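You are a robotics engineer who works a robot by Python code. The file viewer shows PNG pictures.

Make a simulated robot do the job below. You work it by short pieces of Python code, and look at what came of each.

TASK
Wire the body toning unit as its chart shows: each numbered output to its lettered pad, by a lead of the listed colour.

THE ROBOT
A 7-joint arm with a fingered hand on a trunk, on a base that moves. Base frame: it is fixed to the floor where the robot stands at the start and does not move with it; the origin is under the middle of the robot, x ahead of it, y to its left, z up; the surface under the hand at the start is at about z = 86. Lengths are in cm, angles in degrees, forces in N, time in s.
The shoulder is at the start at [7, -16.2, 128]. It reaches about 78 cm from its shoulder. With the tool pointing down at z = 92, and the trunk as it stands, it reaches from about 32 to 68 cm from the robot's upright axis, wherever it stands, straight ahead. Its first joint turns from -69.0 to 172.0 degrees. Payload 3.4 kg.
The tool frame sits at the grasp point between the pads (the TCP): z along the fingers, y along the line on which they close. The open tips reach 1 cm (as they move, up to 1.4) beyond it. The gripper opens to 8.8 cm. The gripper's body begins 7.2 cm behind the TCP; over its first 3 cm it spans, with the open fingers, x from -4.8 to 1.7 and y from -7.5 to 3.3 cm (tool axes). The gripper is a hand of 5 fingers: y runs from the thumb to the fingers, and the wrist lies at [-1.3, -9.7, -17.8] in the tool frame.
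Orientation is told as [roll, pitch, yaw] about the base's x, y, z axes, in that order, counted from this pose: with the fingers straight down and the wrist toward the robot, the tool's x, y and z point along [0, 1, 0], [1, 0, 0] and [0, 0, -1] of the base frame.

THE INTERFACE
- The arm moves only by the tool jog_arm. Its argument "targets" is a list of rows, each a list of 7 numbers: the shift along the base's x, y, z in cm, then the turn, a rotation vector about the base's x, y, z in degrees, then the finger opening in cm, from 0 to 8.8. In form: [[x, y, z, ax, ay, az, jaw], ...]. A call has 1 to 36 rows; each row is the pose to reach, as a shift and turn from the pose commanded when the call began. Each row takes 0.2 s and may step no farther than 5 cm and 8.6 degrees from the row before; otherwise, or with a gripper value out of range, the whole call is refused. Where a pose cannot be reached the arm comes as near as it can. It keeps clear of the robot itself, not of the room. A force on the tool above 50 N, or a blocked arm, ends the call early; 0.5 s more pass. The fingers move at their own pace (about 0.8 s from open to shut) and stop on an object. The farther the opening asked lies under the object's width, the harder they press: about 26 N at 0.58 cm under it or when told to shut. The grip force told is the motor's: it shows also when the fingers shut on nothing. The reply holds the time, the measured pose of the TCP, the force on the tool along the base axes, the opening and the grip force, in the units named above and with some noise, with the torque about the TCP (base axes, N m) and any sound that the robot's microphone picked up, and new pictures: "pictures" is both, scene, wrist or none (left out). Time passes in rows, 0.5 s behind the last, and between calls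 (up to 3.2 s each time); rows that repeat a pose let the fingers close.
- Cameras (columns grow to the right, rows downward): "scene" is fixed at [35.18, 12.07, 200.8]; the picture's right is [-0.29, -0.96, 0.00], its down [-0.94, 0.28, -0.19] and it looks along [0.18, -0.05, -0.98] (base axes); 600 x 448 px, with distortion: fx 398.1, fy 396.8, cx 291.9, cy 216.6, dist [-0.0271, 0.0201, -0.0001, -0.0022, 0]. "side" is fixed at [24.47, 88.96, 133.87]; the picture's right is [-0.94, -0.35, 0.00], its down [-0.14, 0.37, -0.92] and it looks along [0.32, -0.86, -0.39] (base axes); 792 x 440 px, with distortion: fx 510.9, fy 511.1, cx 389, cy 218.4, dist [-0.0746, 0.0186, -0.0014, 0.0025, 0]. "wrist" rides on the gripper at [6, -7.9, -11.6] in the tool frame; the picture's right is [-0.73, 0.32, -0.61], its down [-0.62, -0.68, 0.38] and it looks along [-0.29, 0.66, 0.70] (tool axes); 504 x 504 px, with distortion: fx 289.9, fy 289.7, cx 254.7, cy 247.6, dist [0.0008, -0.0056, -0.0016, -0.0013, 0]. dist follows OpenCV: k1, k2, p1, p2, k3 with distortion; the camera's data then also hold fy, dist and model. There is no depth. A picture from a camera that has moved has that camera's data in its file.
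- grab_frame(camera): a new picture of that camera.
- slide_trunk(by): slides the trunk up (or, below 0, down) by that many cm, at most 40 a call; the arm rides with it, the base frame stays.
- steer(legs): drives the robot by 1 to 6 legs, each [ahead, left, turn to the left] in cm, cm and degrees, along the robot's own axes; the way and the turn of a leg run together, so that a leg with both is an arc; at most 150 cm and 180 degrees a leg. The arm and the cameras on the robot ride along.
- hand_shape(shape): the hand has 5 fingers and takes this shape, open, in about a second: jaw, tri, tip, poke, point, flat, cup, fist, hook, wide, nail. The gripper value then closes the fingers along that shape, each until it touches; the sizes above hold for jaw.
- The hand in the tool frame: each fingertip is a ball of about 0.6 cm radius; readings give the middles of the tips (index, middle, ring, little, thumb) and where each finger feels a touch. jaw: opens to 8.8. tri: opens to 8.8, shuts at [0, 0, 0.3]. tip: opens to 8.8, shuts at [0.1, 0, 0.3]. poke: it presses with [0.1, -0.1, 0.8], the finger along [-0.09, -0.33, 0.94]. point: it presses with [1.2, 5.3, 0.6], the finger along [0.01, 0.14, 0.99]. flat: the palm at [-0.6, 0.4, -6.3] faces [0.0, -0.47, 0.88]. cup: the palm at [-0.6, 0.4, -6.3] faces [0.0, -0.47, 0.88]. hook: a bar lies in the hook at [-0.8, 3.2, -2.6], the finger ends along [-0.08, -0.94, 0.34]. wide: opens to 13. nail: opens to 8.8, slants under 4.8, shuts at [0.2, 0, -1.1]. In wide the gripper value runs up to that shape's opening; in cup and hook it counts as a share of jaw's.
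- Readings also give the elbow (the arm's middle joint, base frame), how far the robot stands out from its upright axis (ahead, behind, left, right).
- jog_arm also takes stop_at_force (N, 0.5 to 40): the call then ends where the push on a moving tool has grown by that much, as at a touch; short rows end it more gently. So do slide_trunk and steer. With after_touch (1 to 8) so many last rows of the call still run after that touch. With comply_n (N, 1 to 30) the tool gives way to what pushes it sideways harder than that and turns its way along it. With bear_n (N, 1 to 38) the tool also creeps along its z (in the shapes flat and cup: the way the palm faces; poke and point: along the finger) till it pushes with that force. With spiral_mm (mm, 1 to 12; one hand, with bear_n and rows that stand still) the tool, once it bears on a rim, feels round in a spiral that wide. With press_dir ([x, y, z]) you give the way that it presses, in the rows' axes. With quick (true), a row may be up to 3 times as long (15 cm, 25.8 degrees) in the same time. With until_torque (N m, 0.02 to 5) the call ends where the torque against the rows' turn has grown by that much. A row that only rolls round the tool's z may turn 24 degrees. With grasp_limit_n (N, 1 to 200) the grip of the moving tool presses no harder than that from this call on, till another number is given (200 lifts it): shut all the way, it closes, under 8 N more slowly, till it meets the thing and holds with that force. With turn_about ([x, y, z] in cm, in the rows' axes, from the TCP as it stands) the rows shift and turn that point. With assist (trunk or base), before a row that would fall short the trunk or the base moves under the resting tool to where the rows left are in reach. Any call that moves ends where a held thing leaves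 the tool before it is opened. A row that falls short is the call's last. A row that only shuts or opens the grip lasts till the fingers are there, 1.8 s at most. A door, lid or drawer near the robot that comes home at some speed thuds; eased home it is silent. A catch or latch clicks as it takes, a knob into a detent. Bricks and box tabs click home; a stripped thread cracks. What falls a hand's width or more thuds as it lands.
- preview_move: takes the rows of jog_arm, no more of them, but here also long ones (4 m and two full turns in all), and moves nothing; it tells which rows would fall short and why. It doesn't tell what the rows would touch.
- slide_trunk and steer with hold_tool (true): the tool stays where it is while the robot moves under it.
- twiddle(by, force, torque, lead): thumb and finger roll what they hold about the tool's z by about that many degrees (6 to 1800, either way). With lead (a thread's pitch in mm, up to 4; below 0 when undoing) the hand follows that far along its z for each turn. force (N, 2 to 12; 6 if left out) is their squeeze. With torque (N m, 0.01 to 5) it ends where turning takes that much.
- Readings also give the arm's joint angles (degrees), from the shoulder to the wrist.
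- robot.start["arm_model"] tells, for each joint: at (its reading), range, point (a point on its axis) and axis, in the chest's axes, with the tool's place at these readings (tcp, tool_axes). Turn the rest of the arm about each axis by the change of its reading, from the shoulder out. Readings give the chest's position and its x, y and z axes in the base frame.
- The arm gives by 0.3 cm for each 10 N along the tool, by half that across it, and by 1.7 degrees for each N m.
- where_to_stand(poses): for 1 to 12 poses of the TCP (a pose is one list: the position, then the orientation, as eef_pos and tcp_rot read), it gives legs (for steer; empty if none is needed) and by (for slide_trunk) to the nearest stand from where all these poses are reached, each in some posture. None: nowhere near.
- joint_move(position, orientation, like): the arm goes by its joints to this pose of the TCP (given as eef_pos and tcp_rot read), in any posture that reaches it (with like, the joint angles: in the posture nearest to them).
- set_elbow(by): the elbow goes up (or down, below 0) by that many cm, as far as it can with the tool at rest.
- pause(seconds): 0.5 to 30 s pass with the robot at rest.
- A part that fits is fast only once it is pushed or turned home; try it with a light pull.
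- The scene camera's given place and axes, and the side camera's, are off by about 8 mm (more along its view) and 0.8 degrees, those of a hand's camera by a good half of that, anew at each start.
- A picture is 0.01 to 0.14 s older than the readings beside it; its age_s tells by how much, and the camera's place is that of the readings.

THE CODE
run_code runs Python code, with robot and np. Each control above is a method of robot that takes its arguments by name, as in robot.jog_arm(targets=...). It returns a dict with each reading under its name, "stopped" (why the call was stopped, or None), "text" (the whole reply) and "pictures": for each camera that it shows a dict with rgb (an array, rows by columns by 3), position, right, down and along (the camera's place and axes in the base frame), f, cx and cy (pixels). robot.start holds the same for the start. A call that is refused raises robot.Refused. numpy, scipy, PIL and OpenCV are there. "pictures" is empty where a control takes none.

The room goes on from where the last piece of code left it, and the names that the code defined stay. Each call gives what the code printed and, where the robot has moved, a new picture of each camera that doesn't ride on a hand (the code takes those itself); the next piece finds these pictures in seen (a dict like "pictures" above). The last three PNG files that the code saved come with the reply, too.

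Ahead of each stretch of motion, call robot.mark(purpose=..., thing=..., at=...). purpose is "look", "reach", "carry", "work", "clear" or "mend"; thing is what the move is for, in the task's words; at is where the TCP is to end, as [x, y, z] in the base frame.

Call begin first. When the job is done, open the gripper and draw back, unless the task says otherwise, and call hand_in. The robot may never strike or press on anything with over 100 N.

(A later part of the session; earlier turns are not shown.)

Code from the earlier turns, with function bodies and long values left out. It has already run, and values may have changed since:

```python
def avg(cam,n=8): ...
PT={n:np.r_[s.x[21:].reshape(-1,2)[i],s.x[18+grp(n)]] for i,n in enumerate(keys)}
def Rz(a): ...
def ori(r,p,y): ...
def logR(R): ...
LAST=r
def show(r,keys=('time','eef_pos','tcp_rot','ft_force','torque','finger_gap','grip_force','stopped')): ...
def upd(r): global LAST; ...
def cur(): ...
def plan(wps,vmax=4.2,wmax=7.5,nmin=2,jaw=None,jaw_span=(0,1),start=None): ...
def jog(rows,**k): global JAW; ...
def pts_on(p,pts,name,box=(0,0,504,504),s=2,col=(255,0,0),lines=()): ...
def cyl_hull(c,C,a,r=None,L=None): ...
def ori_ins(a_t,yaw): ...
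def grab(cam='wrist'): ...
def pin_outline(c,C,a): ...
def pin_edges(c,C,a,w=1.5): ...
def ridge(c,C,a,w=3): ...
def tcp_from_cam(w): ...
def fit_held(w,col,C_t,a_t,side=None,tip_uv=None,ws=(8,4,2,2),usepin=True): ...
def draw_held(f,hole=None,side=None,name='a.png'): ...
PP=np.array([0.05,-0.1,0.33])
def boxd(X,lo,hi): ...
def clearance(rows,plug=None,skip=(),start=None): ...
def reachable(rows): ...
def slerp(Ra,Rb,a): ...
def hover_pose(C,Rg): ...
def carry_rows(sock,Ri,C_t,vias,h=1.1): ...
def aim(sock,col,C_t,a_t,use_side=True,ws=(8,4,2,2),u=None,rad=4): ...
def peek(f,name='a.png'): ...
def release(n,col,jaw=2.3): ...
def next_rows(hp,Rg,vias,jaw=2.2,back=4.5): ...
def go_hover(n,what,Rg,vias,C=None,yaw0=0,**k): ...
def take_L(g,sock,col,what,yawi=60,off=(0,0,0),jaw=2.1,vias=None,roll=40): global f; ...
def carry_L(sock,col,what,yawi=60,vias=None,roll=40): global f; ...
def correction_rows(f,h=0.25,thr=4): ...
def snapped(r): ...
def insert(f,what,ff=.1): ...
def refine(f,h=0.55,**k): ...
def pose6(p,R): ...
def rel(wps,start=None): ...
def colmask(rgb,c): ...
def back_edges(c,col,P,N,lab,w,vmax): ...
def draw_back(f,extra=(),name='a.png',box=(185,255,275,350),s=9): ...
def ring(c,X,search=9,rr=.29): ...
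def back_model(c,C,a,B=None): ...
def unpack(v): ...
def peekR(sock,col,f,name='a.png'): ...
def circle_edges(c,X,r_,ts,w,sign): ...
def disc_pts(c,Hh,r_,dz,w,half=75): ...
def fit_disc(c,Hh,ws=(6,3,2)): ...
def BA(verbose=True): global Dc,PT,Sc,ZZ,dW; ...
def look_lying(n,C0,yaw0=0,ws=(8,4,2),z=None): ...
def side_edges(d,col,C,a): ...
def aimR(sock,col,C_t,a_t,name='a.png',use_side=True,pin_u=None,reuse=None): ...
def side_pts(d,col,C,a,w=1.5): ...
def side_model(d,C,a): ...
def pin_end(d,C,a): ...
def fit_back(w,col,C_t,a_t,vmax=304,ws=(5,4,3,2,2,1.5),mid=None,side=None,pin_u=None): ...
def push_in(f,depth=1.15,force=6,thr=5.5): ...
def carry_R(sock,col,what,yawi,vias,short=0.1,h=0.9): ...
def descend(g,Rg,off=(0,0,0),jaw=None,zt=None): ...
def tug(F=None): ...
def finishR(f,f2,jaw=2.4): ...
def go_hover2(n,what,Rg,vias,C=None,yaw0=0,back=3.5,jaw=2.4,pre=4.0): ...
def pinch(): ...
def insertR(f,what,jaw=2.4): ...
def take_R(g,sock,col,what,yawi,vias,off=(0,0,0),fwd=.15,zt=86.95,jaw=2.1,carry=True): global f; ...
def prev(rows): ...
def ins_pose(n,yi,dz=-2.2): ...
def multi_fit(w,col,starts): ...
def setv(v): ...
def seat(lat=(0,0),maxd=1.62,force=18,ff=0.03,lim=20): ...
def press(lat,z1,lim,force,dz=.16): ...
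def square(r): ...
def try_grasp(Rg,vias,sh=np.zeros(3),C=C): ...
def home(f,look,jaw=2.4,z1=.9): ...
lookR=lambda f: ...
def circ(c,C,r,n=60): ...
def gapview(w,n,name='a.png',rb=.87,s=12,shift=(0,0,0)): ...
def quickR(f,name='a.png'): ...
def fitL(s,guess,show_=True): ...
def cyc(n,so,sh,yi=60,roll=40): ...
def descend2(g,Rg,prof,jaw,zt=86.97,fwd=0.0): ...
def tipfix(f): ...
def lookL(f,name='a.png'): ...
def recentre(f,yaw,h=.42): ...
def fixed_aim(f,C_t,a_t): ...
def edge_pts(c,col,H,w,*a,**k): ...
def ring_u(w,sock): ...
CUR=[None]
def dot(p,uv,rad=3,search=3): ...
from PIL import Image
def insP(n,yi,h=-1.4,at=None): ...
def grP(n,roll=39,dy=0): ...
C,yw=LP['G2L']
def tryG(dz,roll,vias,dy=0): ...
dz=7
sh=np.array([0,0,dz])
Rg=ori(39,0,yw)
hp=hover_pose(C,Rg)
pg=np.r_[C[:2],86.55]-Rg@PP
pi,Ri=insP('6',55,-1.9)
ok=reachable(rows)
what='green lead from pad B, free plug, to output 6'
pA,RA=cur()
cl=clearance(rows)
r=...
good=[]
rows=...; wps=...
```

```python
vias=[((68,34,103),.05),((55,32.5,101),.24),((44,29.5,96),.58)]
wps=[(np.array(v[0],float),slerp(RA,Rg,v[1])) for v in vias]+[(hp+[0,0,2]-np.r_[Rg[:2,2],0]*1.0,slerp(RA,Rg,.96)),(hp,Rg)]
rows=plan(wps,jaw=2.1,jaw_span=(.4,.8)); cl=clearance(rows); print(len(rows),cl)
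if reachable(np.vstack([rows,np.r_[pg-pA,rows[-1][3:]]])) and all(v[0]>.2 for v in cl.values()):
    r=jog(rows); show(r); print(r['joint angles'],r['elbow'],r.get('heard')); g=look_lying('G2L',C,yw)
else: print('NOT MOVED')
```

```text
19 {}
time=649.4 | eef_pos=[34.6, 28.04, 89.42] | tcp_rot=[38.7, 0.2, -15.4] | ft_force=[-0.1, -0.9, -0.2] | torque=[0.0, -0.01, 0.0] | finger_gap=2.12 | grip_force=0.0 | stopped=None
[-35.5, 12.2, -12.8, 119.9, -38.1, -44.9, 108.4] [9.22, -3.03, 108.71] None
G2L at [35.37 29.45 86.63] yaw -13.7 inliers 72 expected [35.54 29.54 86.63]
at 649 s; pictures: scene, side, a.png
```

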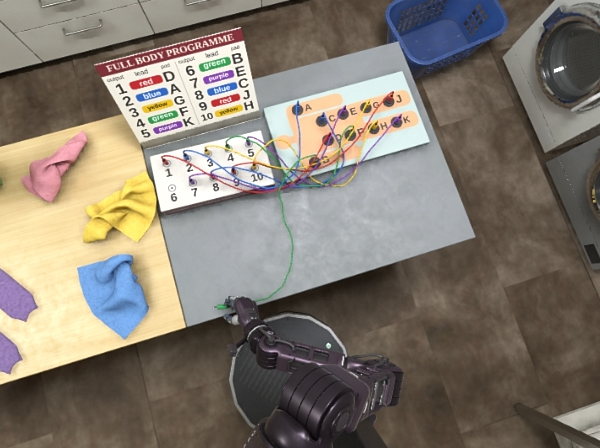

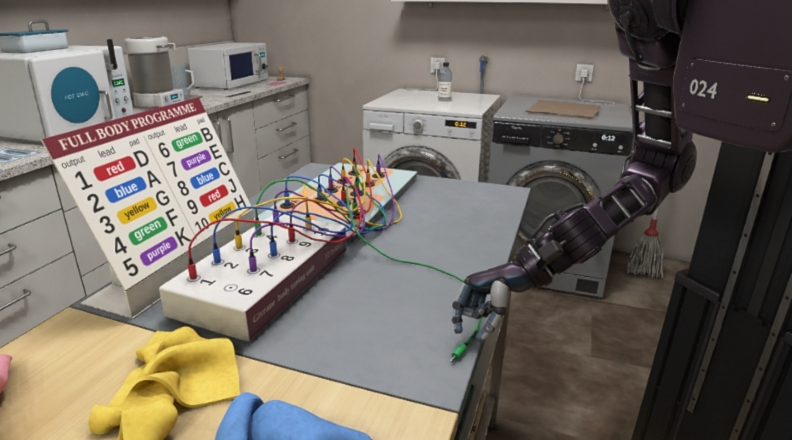

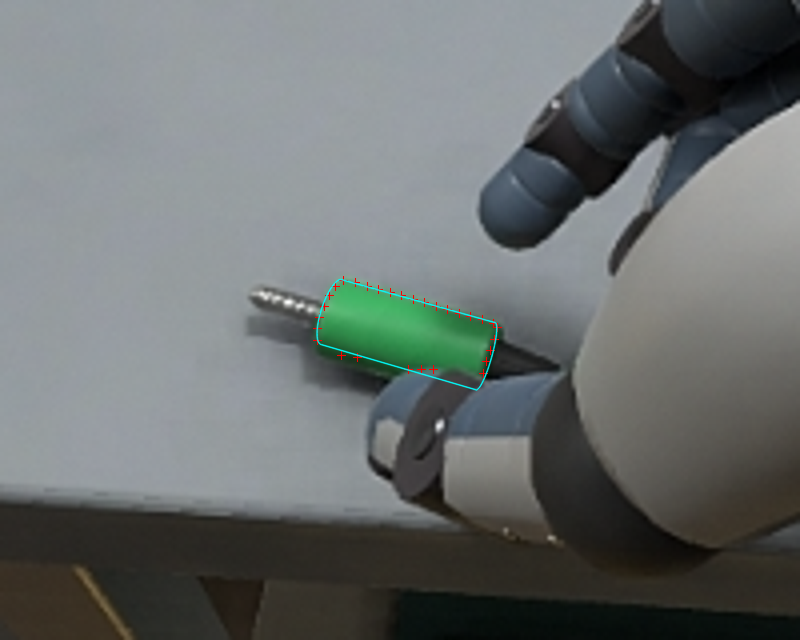

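```python
Rg=ori(39,0,-14.5); ax=Rz(-14.5)@[0,1,0]
pA,RA=cur(); pg=np.r_[g['C'][:2],86.55]-Rg@PP
if reachable([np.r_[pg-pA,np.degrees(logR(Rg@RA.T)),2.1]]):
    r=descend(g,Rg,off=-.12*ax,jaw=2.1,zt=86.95); print(r['joint angles'])
    w=grab(); pc,Rc=tcp_from_cam(w); g2=look_lying('G2L',g['C'],g['yaw']); ct=Rc.T@(g2['C']-pc); print(pc,ct)
    if pc[2]<87.15 and abs(ct[1])<.5:
        r=jog([[0,0,0,0,0,0,0.0]]*2,grasp_limit_n=8); show(r); print(r['fingertips'][0],r['fingertips'][4],r.get('touch'),square(r))
        a_t=np.array([np.cos(np.radians(38)),0,np.sin(np.radians(38))])
        w=grab(); ff=fit_held(w,'G',np.array([0,-.15,.33]),a_t); print(ff['C_t'],ff['a_t'],ff['n'])
        pts_on(ff['c'],ff['E'][::3],'b.png',(170,250,300,350),7,lines=[cyl_hull(ff['c'],ff['C'],ff['a'])])
```

```text
time=651.7 | eef_pos=[35.67, 29.14, 87.07] | tcp_rot=[38.8, -0.2, -14.7] | ft_force=[-0.1, 0.9, 1.0] | torque=[0.01, 0.02, -0.04] | finger_gap=2.12 | grip_force=0.1 | stopped=None
touch [None, None, None, None, [-0.51, -1.96, 1.04]] None
[-31.8, 11.4, -12.7, 112.7, -39.2, -41.0, 110.0]
G2L at [35.41 29.54 86.63] yaw -13.8 inliers 104 expected [35.37 29.45 86.63]
[35.53 29.22 87.  ] [-0.02 -0.2   0.46]
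time=653.2 | eef_pos=[35.68, 29.09, 87.03] | tcp_rot=[38.8, -0.2, -14.7] | ft_force=[-0.4, -0.6, 0.1] | torque=[0.01, 0.02, -0.02] | finger_gap=0.67 | grip_force=3.8 | stopped=None
[0.13, 1.13, 0.37] [0.04, -1.16, 0.32] [[0.15, 0.74, 0.37], None, None, None, [0.02, -0.68, 0.36]] True
[0.   0.07 0.6 ] [ 0.74 -0.04  0.67] 85
at 653 s; pictures: scene, side, a.png, b.png
```

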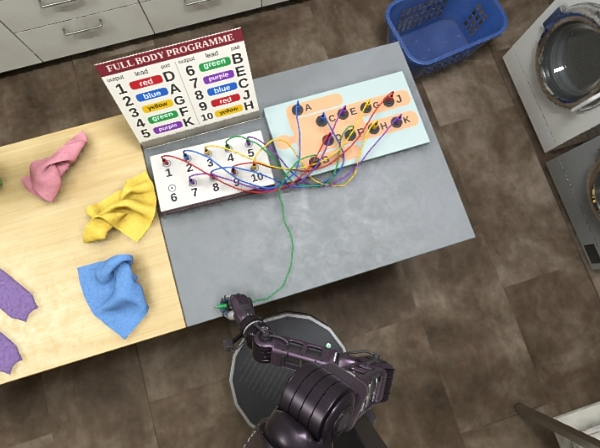

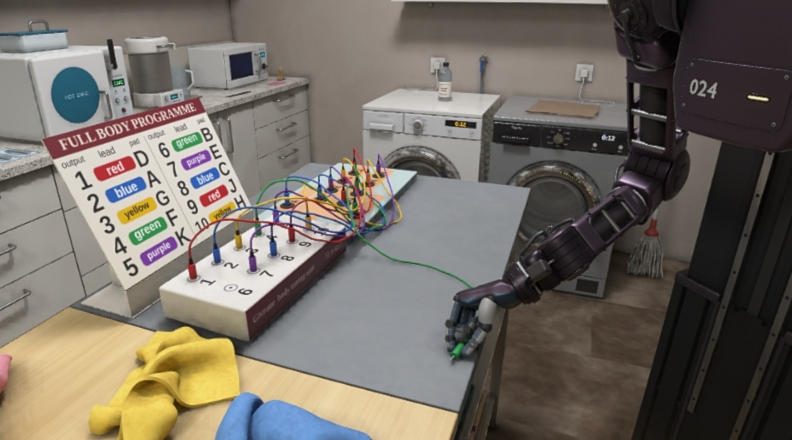

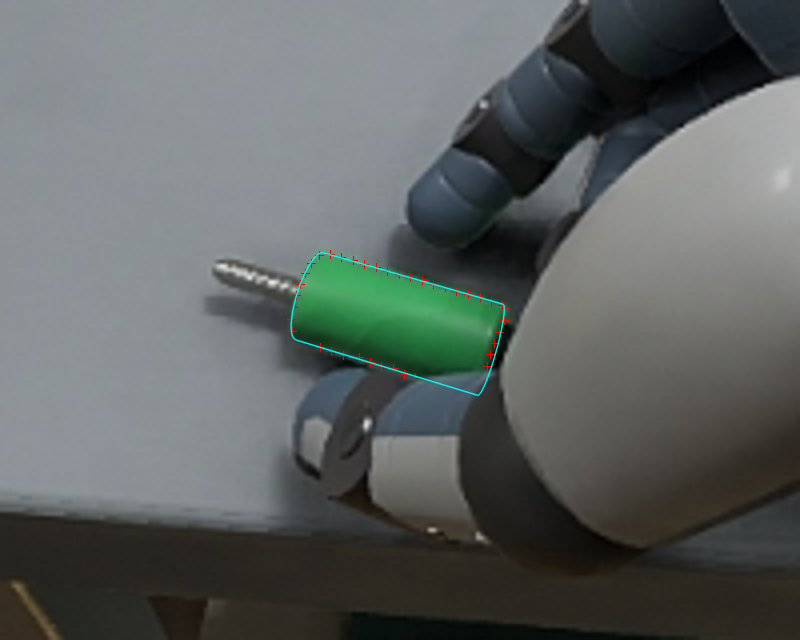

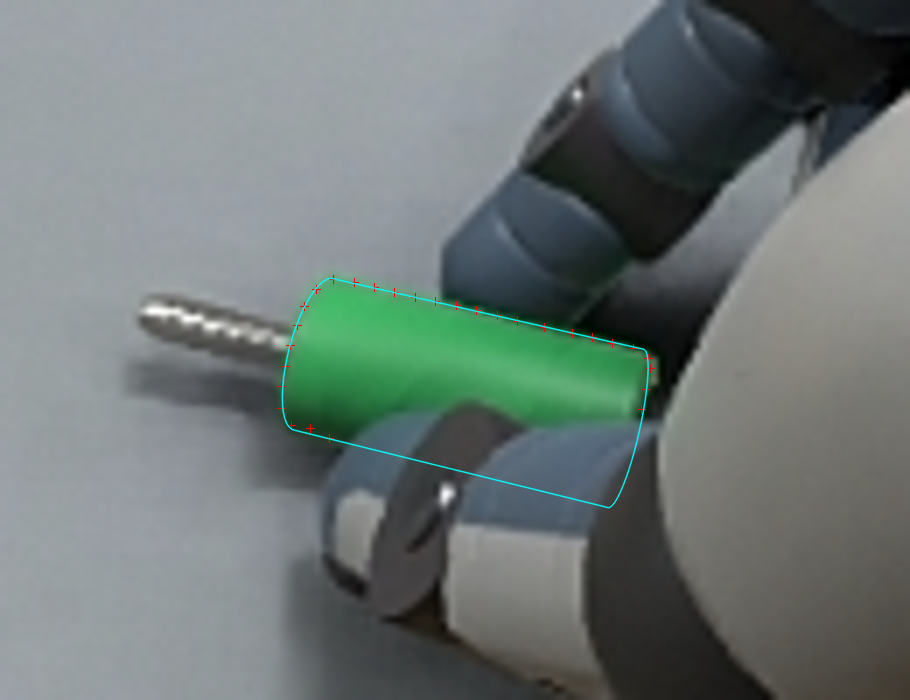

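```python
CUR[0]='6'
a_t=np.array([np.cos(np.radians(38)),0,np.sin(np.radians(38))]); C_t=np.array([.08,-.1,.42]); Ri=ori_ins(a_t,54); pA,RA=cur()
chosen=None
for vias in ([(pA+[.8,-.2,2.2],0),(pA+[6,-1,7],.15),([56,33,99],.6)],[(pA+[.8,-.2,2.2],0),(pA+[6,-1,7],.12),([56,30,99],.5)],[(pA+[.8,-.2,2.2],0),(pA+[6,-1,7],.2),([55,35,99],.7)]):
    rows=carry_rows('6',Ri,C_t,vias); cl=clearance(rows[3:],(C_t,a_t)); rr_=np.vstack([rows,rows[-1]-np.r_[0,0,2.9,0,0,0,0]])
    ok=reachable(rr_); print(len(rows),cl,clearance(rr_[3:]),ok)
    if ok and all(v[0]>.3 for v in cl.values()): chosen=rows; break
if chosen is not None:
    robot.mark(purpose='carry',thing=what,at=(PT['6']+[0,0,1.4]).round(1).tolist())
    r=jog(chosen,grasp_limit_n=14); show(r); print(r['joint angles'],r.get('heard'),r['fingertips'][0],r['fingertips'][4]); f=tipfix(aim('6','G',C_t,a_t))
else: print('NOT MOVED')
```

```text
19 {'unit': (1.2, 15, 21)} {'unit': (0.5, 16, 1)} True
time=658.2 | eef_pos=[71.06, 34.02, 96.13] | tcp_rot=[-51.5, 0.0, 54.0] | ft_force=[1.2, -0.4, -0.8] | torque=[0.03, -0.02, 0.01] | finger_gap=0.67 | grip_force=5.8 | stopped=None
[38.7, 33.6, -47.2, 63.0, -11.0, -51.9, 16.5] None [0.07, 0.99, 0.33] [0.37, -0.98, 0.25]
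{'a': array([ 0.06,  0.18, -0.98]), 'C_t': array([0.2 , 0.03, 0.52]), 'a_t': array([0.81, 0.18, 0.56]), 'n': 41} ridge 93 camshift [0.02 0.03 0.03] 
  err wrist-only [-0.12 -0.78 -0.96] err [-0.23 -0.77 -0.92]
  tipfix 0.04 ERR [-0.26 -0.77 -0.91]
at 658 s; pictures: scene, side, a.png
```

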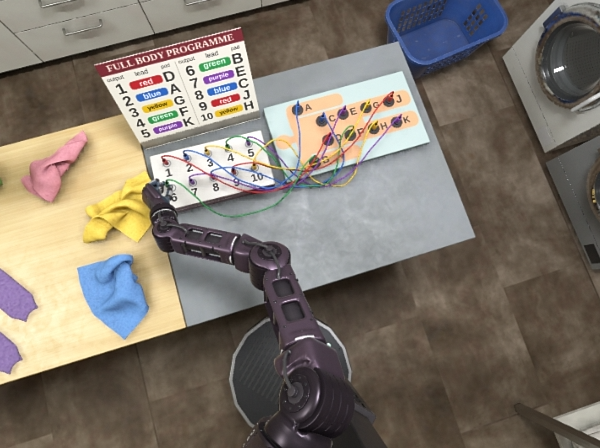

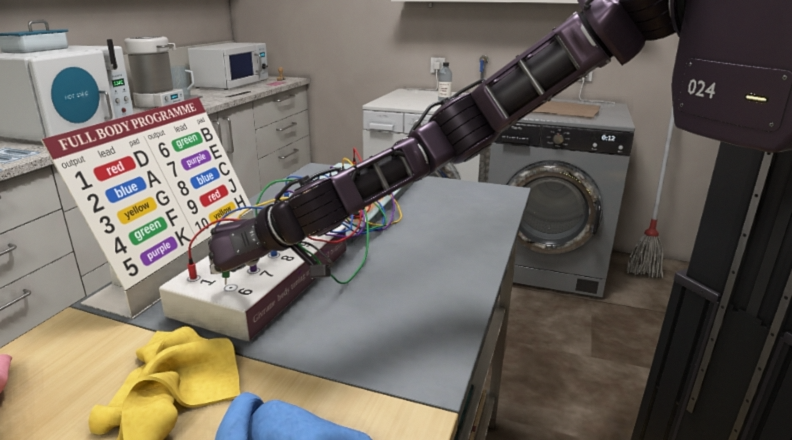

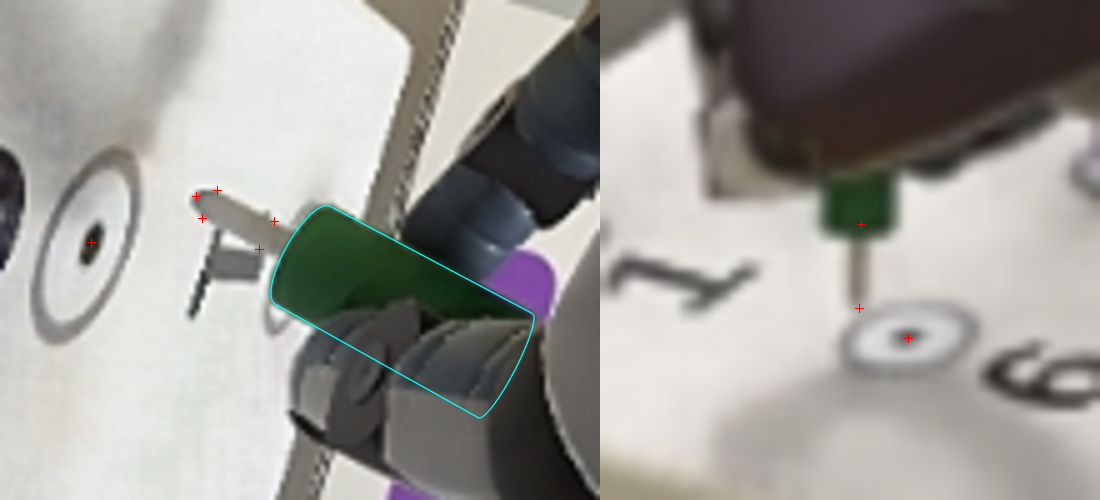

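```python
robot.mark(purpose='work',thing='green plug into output 6',at=(PT['6']+[0,0,1.3]).round(1).tolist())
f=recentre(f,54)
```

```text
move [-0.08 -0.2  -0.45] [-10.6   3.5   0.3]
{'unit': (0.6, 4, 0)}
time=659.4 | eef_pos=[71.05, 33.57, 95.76] | tcp_rot=[-55.2, 10.9, 53.8] | ft_force=[-0.1, -0.1, 0.1] | torque=[-0.01, -0.02, 0.02] | finger_gap=0.59 | grip_force=6.4 | stopped=None
[0.1, 1.13, 0.39] [0.18, -0.94, 0.33]
{'a': array([-0.08, -0.12, -0.99]), 'C_t': array([0.14, 0.04, 0.5 ]), 'a_t': array([0.81, 0.05, 0.58]), 'n': 53} ridge 111 camshift [ 0.01  0.09 -0.  ] 
  err wrist-only [ 0.48  0.39 -0.66] err [ 0.33  0.41 -0.61]
  tipfix 0.07 ERR [ 0.27  0.42 -0.58]
at 659 s; pictures: scene, side, a.png
```

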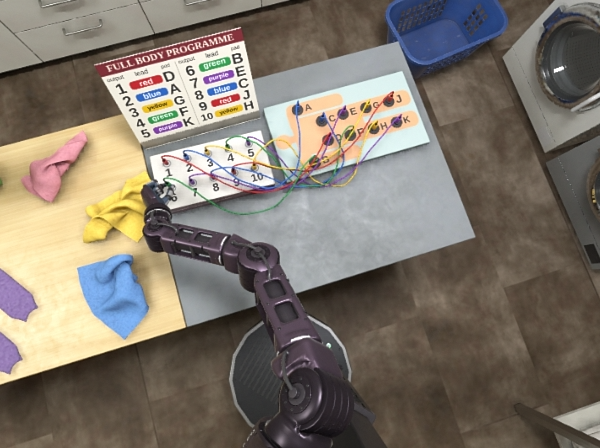

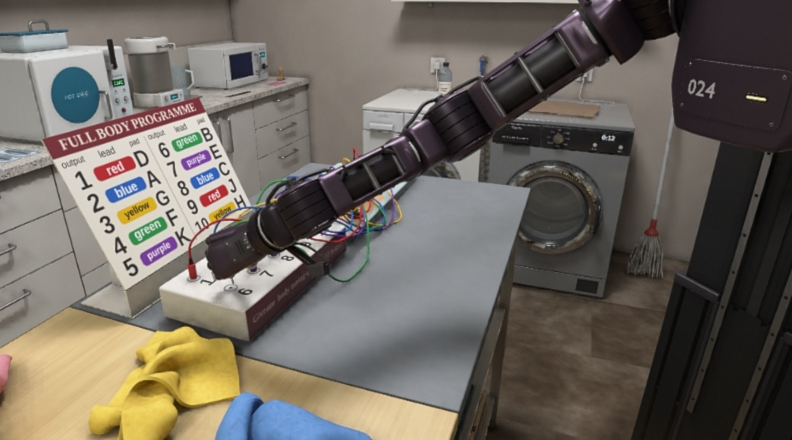

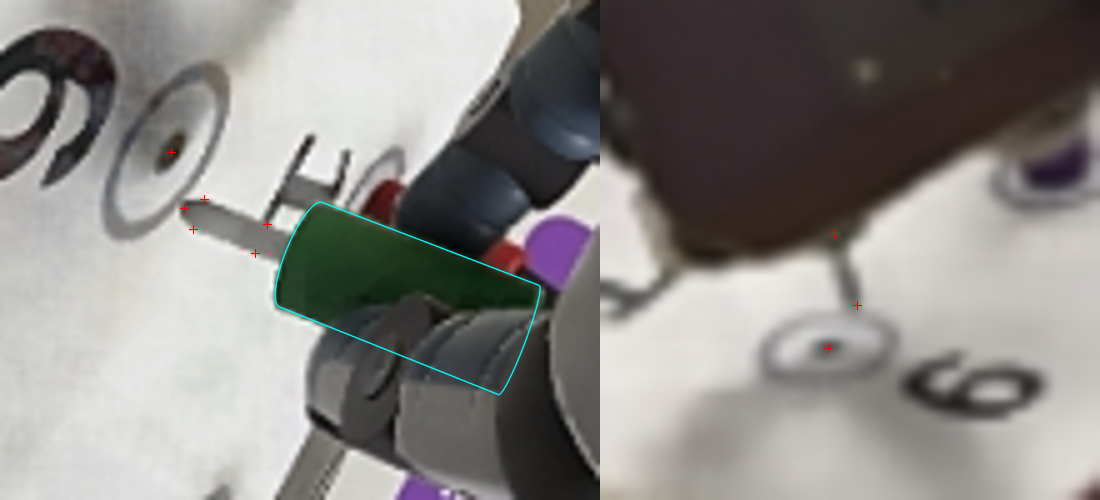

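```python
f_=dict(f); at=f['a_t'].copy(); at[1]=0.09; at/=np.linalg.norm(at); f_['a_t']=at
f=recentre(f_,54)
```

```text
move [ 0.11  0.16 -0.13] [ 5.  -3.   0.2]
{'unit': (0.7, 3, 0)}
time=660.3 | eef_pos=[71.04, 33.95, 95.65] | tcp_rot=[-54.7, 4.8, 54.2] | ft_force=[0.1, 0.6, -0.1] | torque=[0.01, 0.0, 0.0] | finger_gap=0.59 | grip_force=6.5 | stopped=None
[0.1, 1.13, 0.39] [0.18, -0.94, 0.33]
{'a': array([-0.03, -0.03, -1.  ]), 'C_t': array([ 0.17, -0.03,  0.4 ]), 'a_t': array([0.82, 0.04, 0.58]), 'n': 72} ridge 94 camshift [ 0.01  0.12 -0.02] 
  err wrist-only [ 0.05 -0.11 -0.43] err [ 0.1  -0.11 -0.44]
  tipfix -0.02 ERR [ 0.12 -0.11 -0.45]
at 660 s; pictures: scene, side, a.png
```

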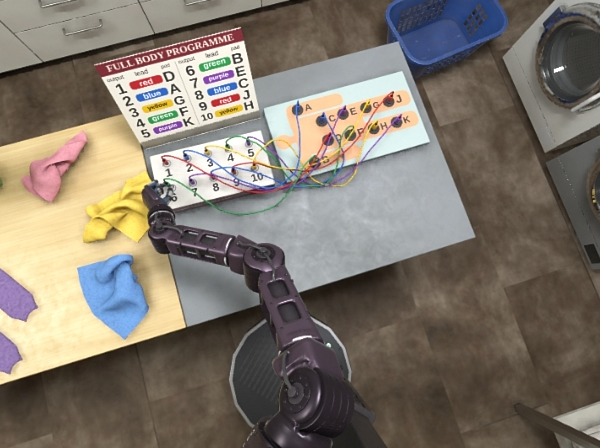

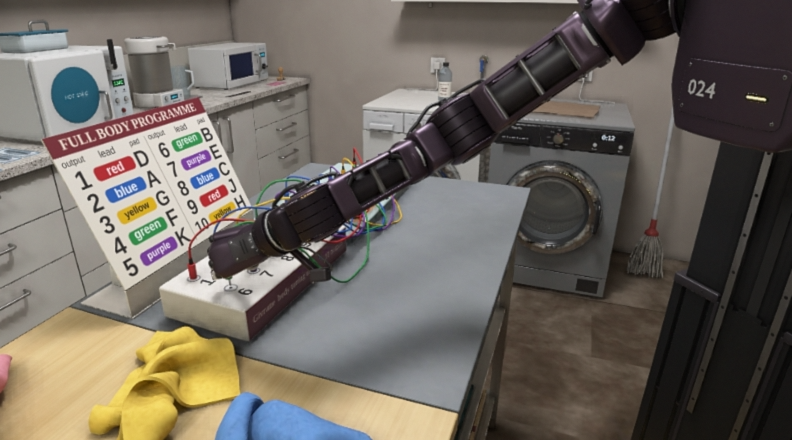

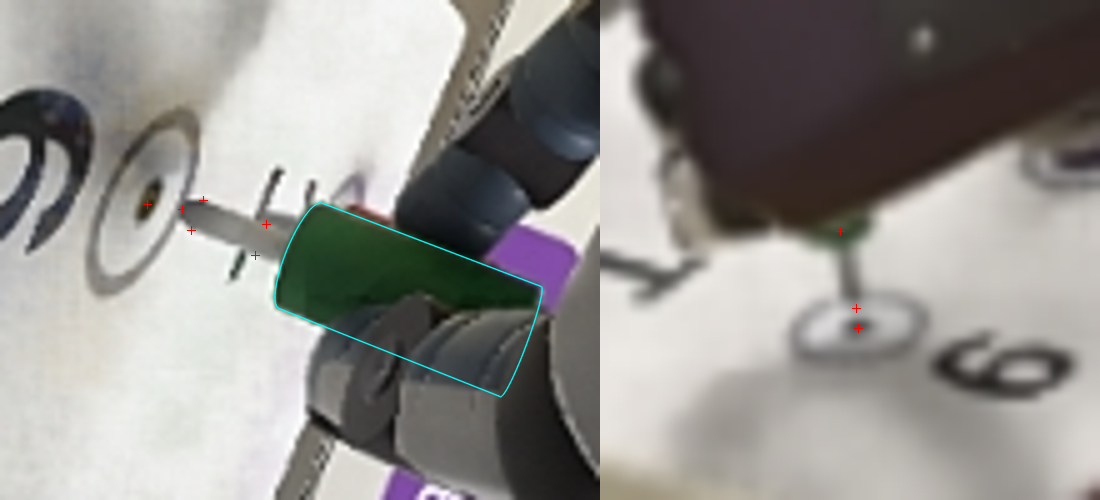

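```python
f['tip']=f['tip']+[.06,-.04,0]
r,dep=push_in(f,depth=1.1,force=4,thr=30); print(r['fingertips'][0],r['fingertips'][4]); f=lookL(f)
```

```text
time=663.7 | eef_pos=[71.1, 33.79, 94.62] | tcp_rot=[-54.7, 4.8, 54.3] | ft_force=[0.4, 0.1, 0.5] | torque=[0.03, -0.05, 0.01] | finger_gap=0.59 | grip_force=14.1 | stopped=stopped in row 13: the force on the tool changed by as much as was asked; the commanded pose now lies on the row's line, as far along as the tool got
depth by arm 0.58 None
[0.14, 0.91, 0.34] [0.13, -1.03, 0.27]
lean [ 0.05 -0.03 -1.  ] depth 0.29 shift [ 0.04 -0.13] C_t [ 0.12 -0.18  0.23] pts 55 0
at 664 s; pictures: scene, side, a.png
```

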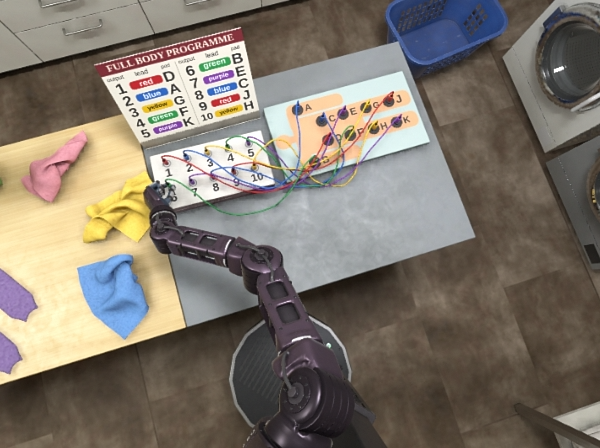

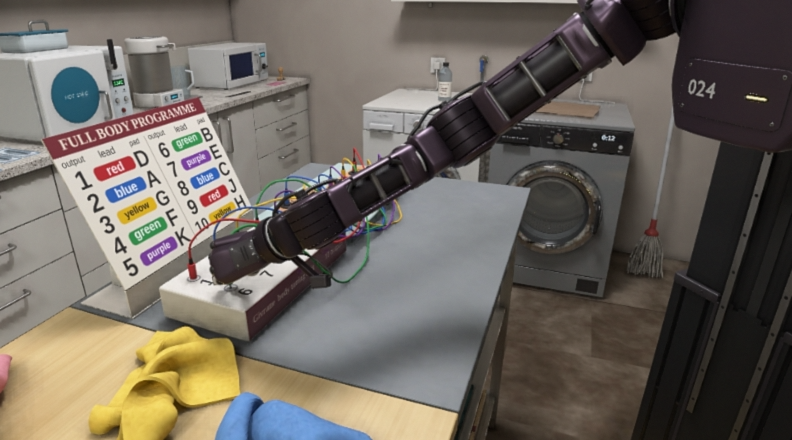

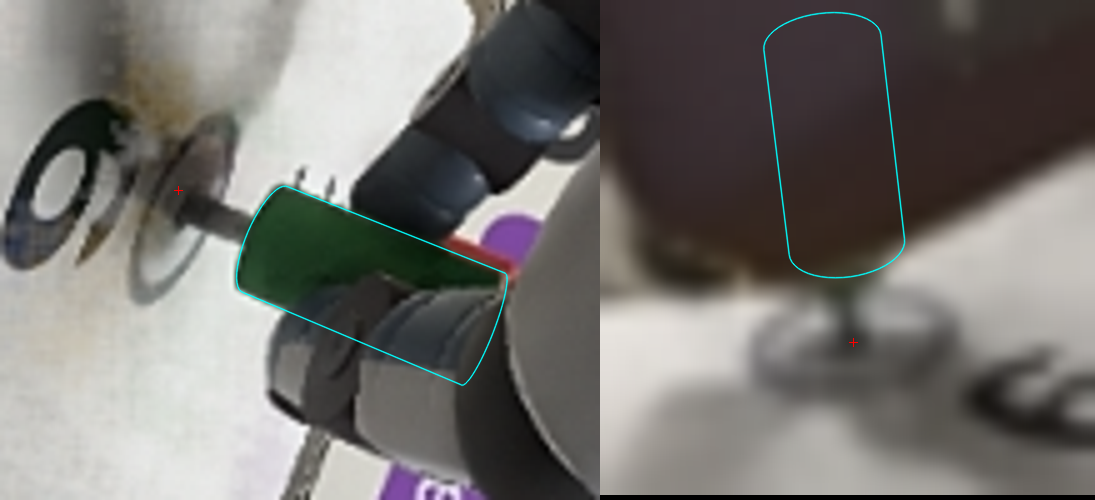

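```python
r=press([0,.02],.72,15,8); print(r.get('touch'))
if not snapped(r): f=lookL(f)
```

```text
time=665.3 | eef_pos=[71.08, 33.73, 94.17] | tcp_rot=[-54.9, 4.6, 54.2] | ft_force=[0.1, 0.5, 7.5] | torque=[0.01, -0.06, 0.0] | finger_gap=0.69 | grip_force=14.9 | stopped=None
heard None [0.14, 0.91, 0.34] [0.01, -0.99, 0.26]
[[0.0, 0.63, 0.22], None, None, None, [-0.01, -0.62, 0.17]]
lean [ 0.04 -0.04 -1.  ] depth 0.81 shift [ 0.01 -0.11] C_t [-0.05 -0.07  0.31] pts 57 0
at 665 s; pictures: scene, side, a.png
```

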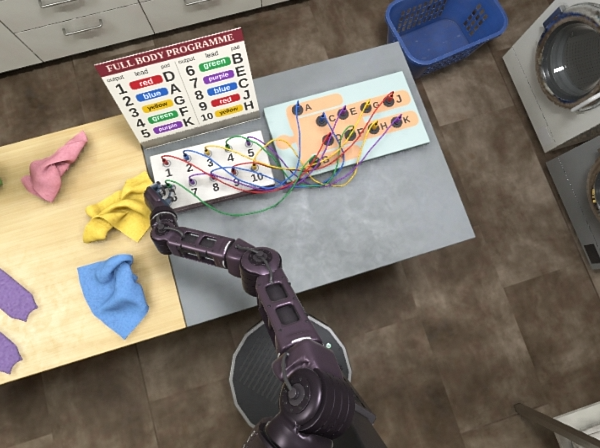

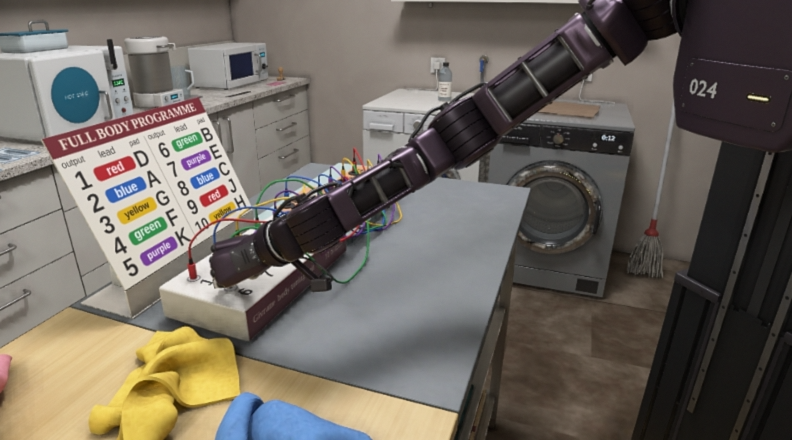

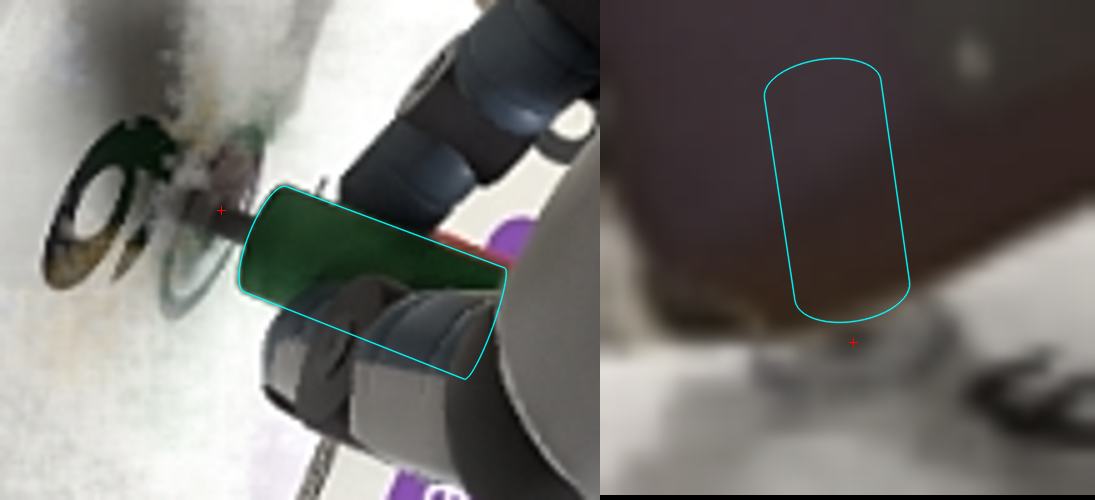

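```python
r=press([0,0],1.15,22,13,.18); print(r.get('touch'))
if not snapped(r): f=lookL(f)
```

```text
time=667.0 | eef_pos=[70.96, 33.83, 93.43] | tcp_rot=[-55.1, 4.5, 54.2] | ft_force=[0.0, -0.3, 13.3] | torque=[0.0, -0.08, 0.0] | finger_gap=0.67 | grip_force=21.9 | stopped=None
heard snap [0.1, 0.82, 0.31] [-0.08, -0.98, 0.22]
[[0.1, 0.58, 0.29], None, None, None, [-0.04, -0.65, 0.27]]
at 667 s; pictures: scene, side
```

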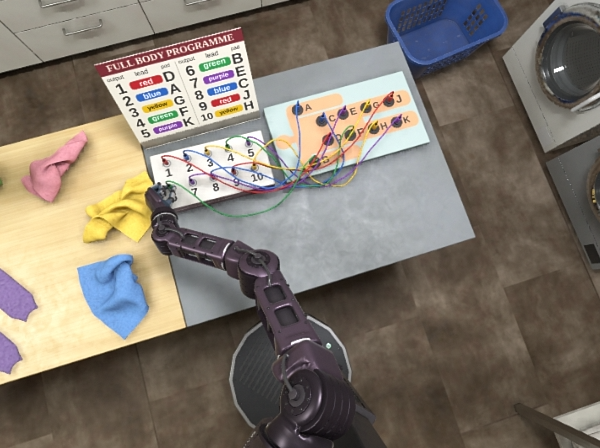

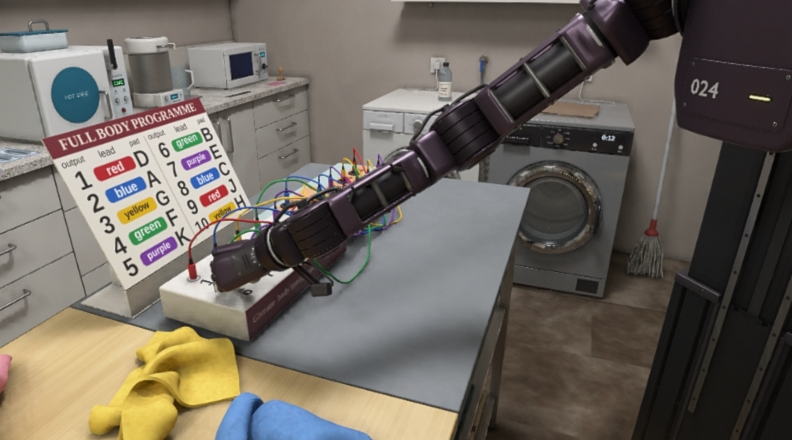

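```python
ok=tug(); print(ok)
if ok:
    release('6','G',2.2)
    pA,RA=cur(); Rf=ori(-42,0,42); pf=np.array([52.,32,103])
    rows=plan([(pA-RA[:,2]*3.5+[0,0,.5],RA),(np.array([62,36,100.]),slerp(RA,Rf,.4)),(pf,Rf)],jaw=8.0,jaw_span=(.45,1))
    cl=clearance(rows[2:]); print(len(rows),cl,rows[:,6].round(1))
    if reachable(rows) and all(v[0]>.2 for v in cl.values()):
        robot.mark(purpose='clear',thing='hand clear of the wired unit',at=pf.tolist())
        r=jog(rows); show(r); print(r.get('heard'))
    else: print('NOT MOVED')
def sv(p,name,s,box=None):
    a=np.clip(np.asarray(p['rgb'],float),0,255).astype(np.uint8); im=Image.fromarray(a)
    if box: im=im.crop(box)
    im.resize((int(im.width*s),int(im.height*s)),Image.LANCZOS).save(name)
sv(avg('wrist',6),'w.png',2.2); sv(avg('scene',10),'s.png',5,(140,60,440,240)); sv(avg('side',10),'d.png',5,(150,135,430,345))
```

```text
pull [-2.13, -0.4, -0.11] rise 0.47 None
False
at 669 s; pictures: scene, side, w.png, s.png, d.png
```

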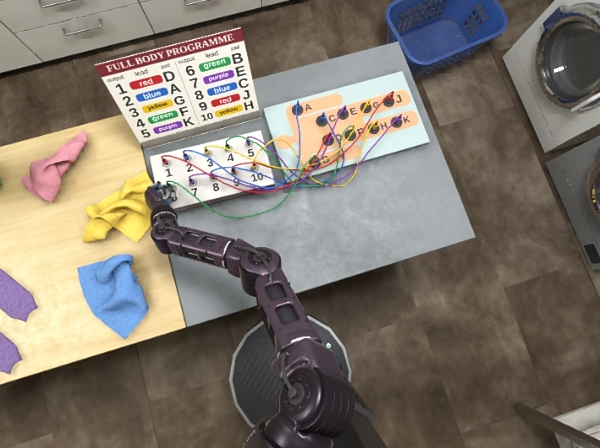

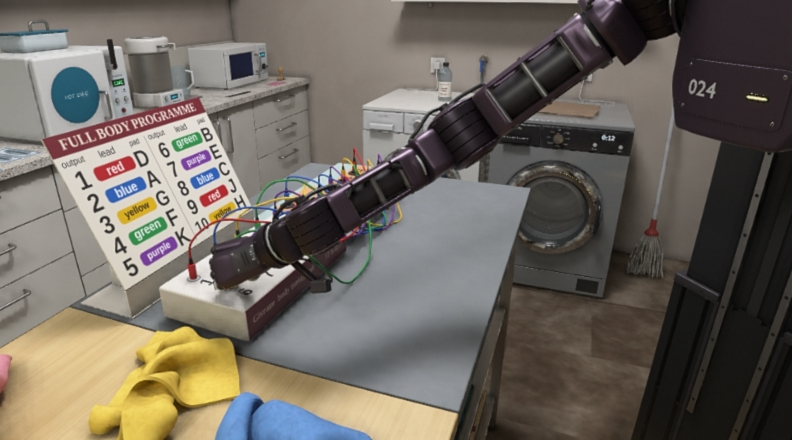

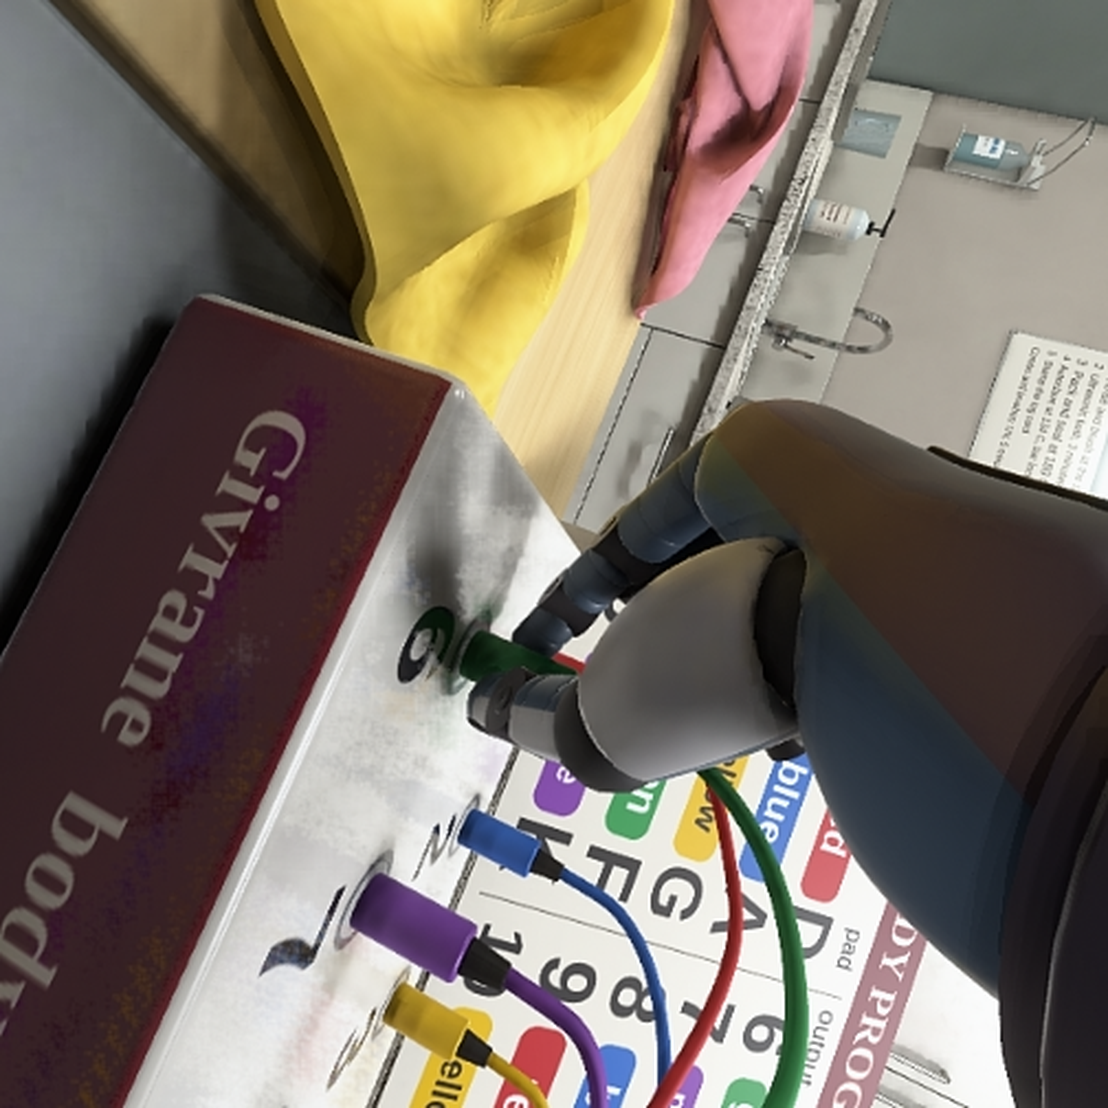

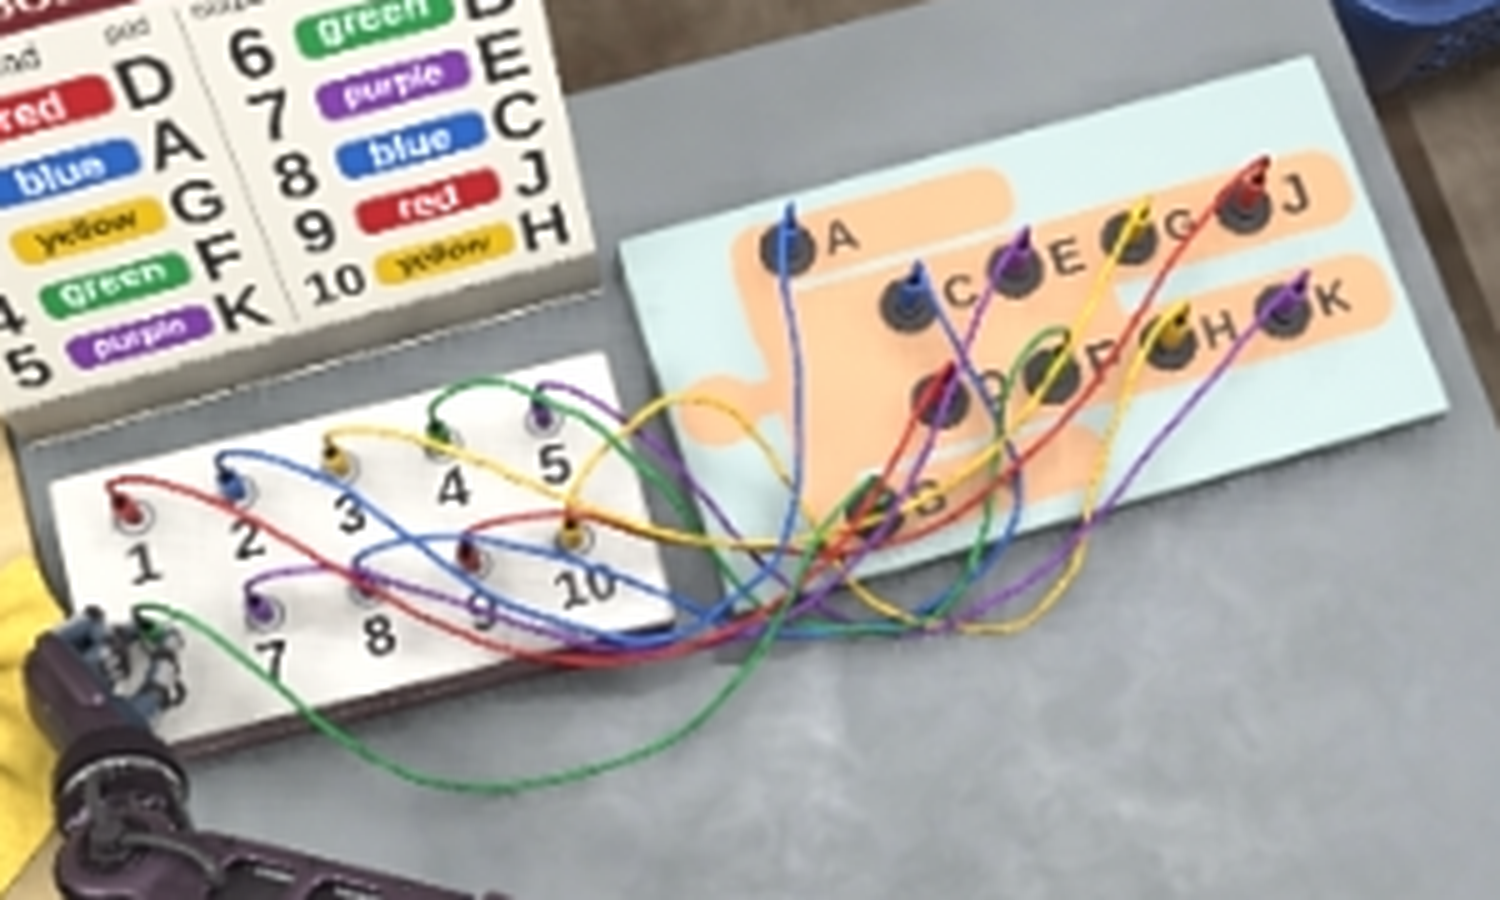

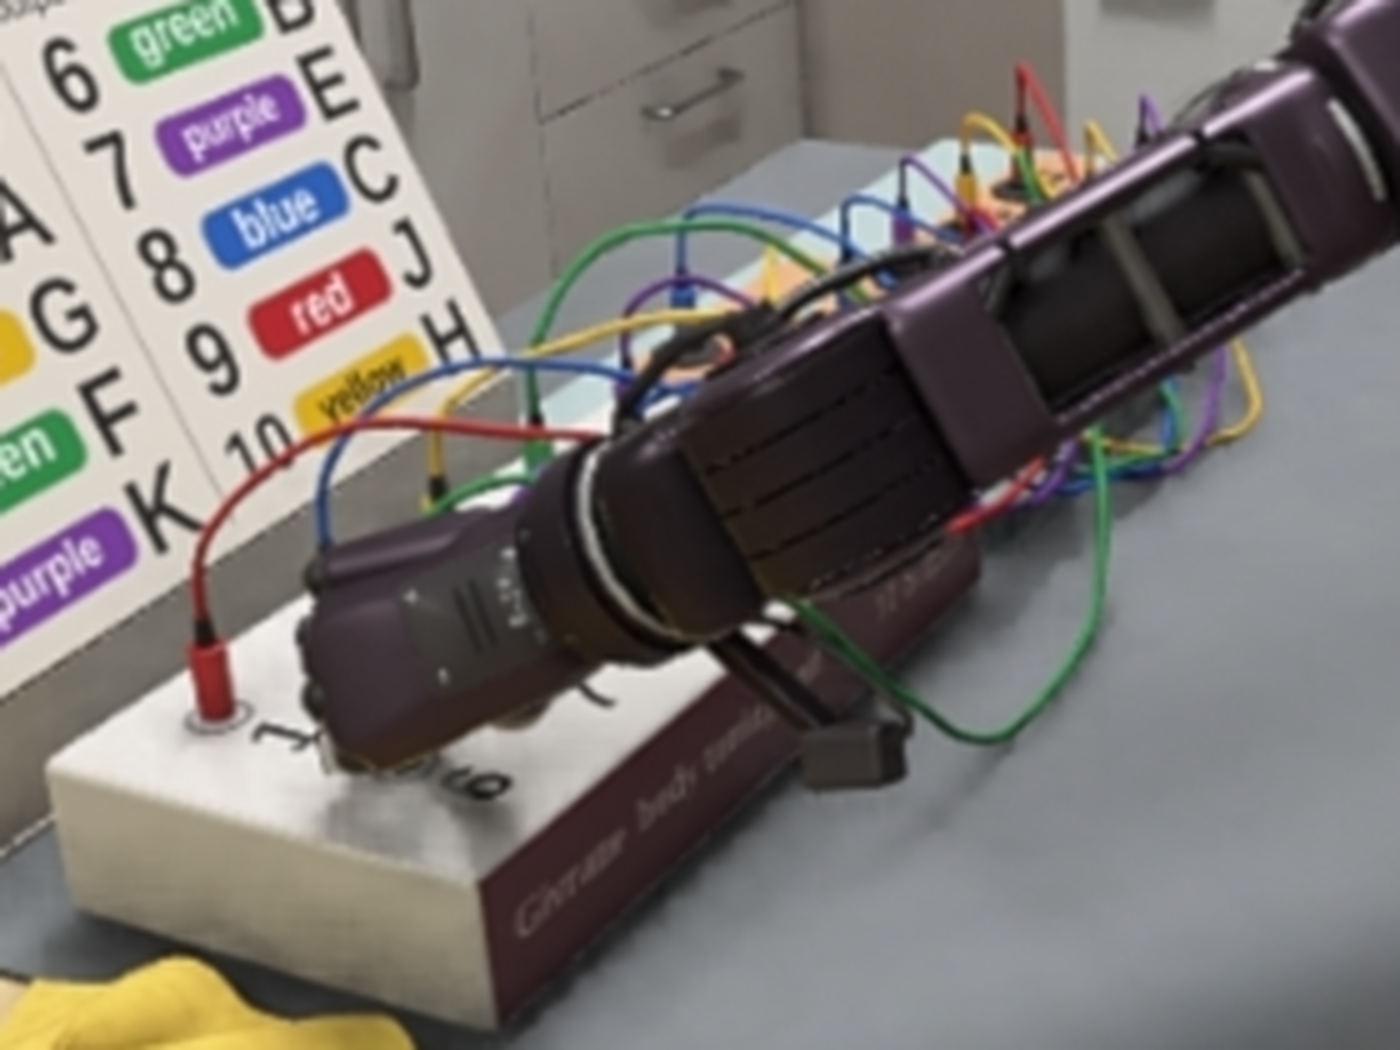

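```python
print(LAST['text'])
f2=lookL(f)
w=avg('wrist',8); a=np.clip(np.asarray(w['rgb'],float)*1.5,0,255).astype(np.uint8)
Image.fromarray(a).crop((150,250,300,450)).resize((900,1200),Image.LANCZOS).save('w.png')
```

```text
time: 668.6
eef_pos: [71.07, 33.88, 93.9]
tcp_rot: [-54.7, 5.0, 54.1]
ft_force: [-2.4, -1.3, -0.8]
mean force: [-2.13, -0.4, -0.11]
torque: [-0.04, 0.04, -0.03]
finger_gap: 0.6
grip_force: 18.2
shape: tip
fingertips: [[0.11, 0.92, 0.37], [-0.69, -0.12, -4.92], [-2.15, -0.33, -5.53], [-3.12, -0.33, -5.87], [0.27, -0.98, 0.28]]
touch: [[0.03, 0.63, 0.27], -, -, -, [0.23, -0.72, 0.3]]
joint angles: [40.3, 29.5, -49.0, 54.1, -13.3, -50.1, 14.3]
elbow: [39.57, 15.1, 114.95]
joints allow a turn about the tool's z of: [40.0, -50.0]
trunk travel left (down, up): [-83.7, 10.3]
robot x, y, heading: [0.03, 18.53, 42.7]
stands out: [65.1, 26.1, 26.1, 38.8]
chest position: [0.43, 18.85, 135.12]
chest axes: [[0.7325, 0.6807, -0.0005], [-0.6807, 0.7325, 0.0016], [0.0015, -0.0008, 1.0]]
lean [ 0.05  0.1  -0.99] depth 0.38 shift [-0. -0.] C_t [-0.59 -0.31 -0.11] pts 4 0
at 669 s; pictures: a.png, w.png
```

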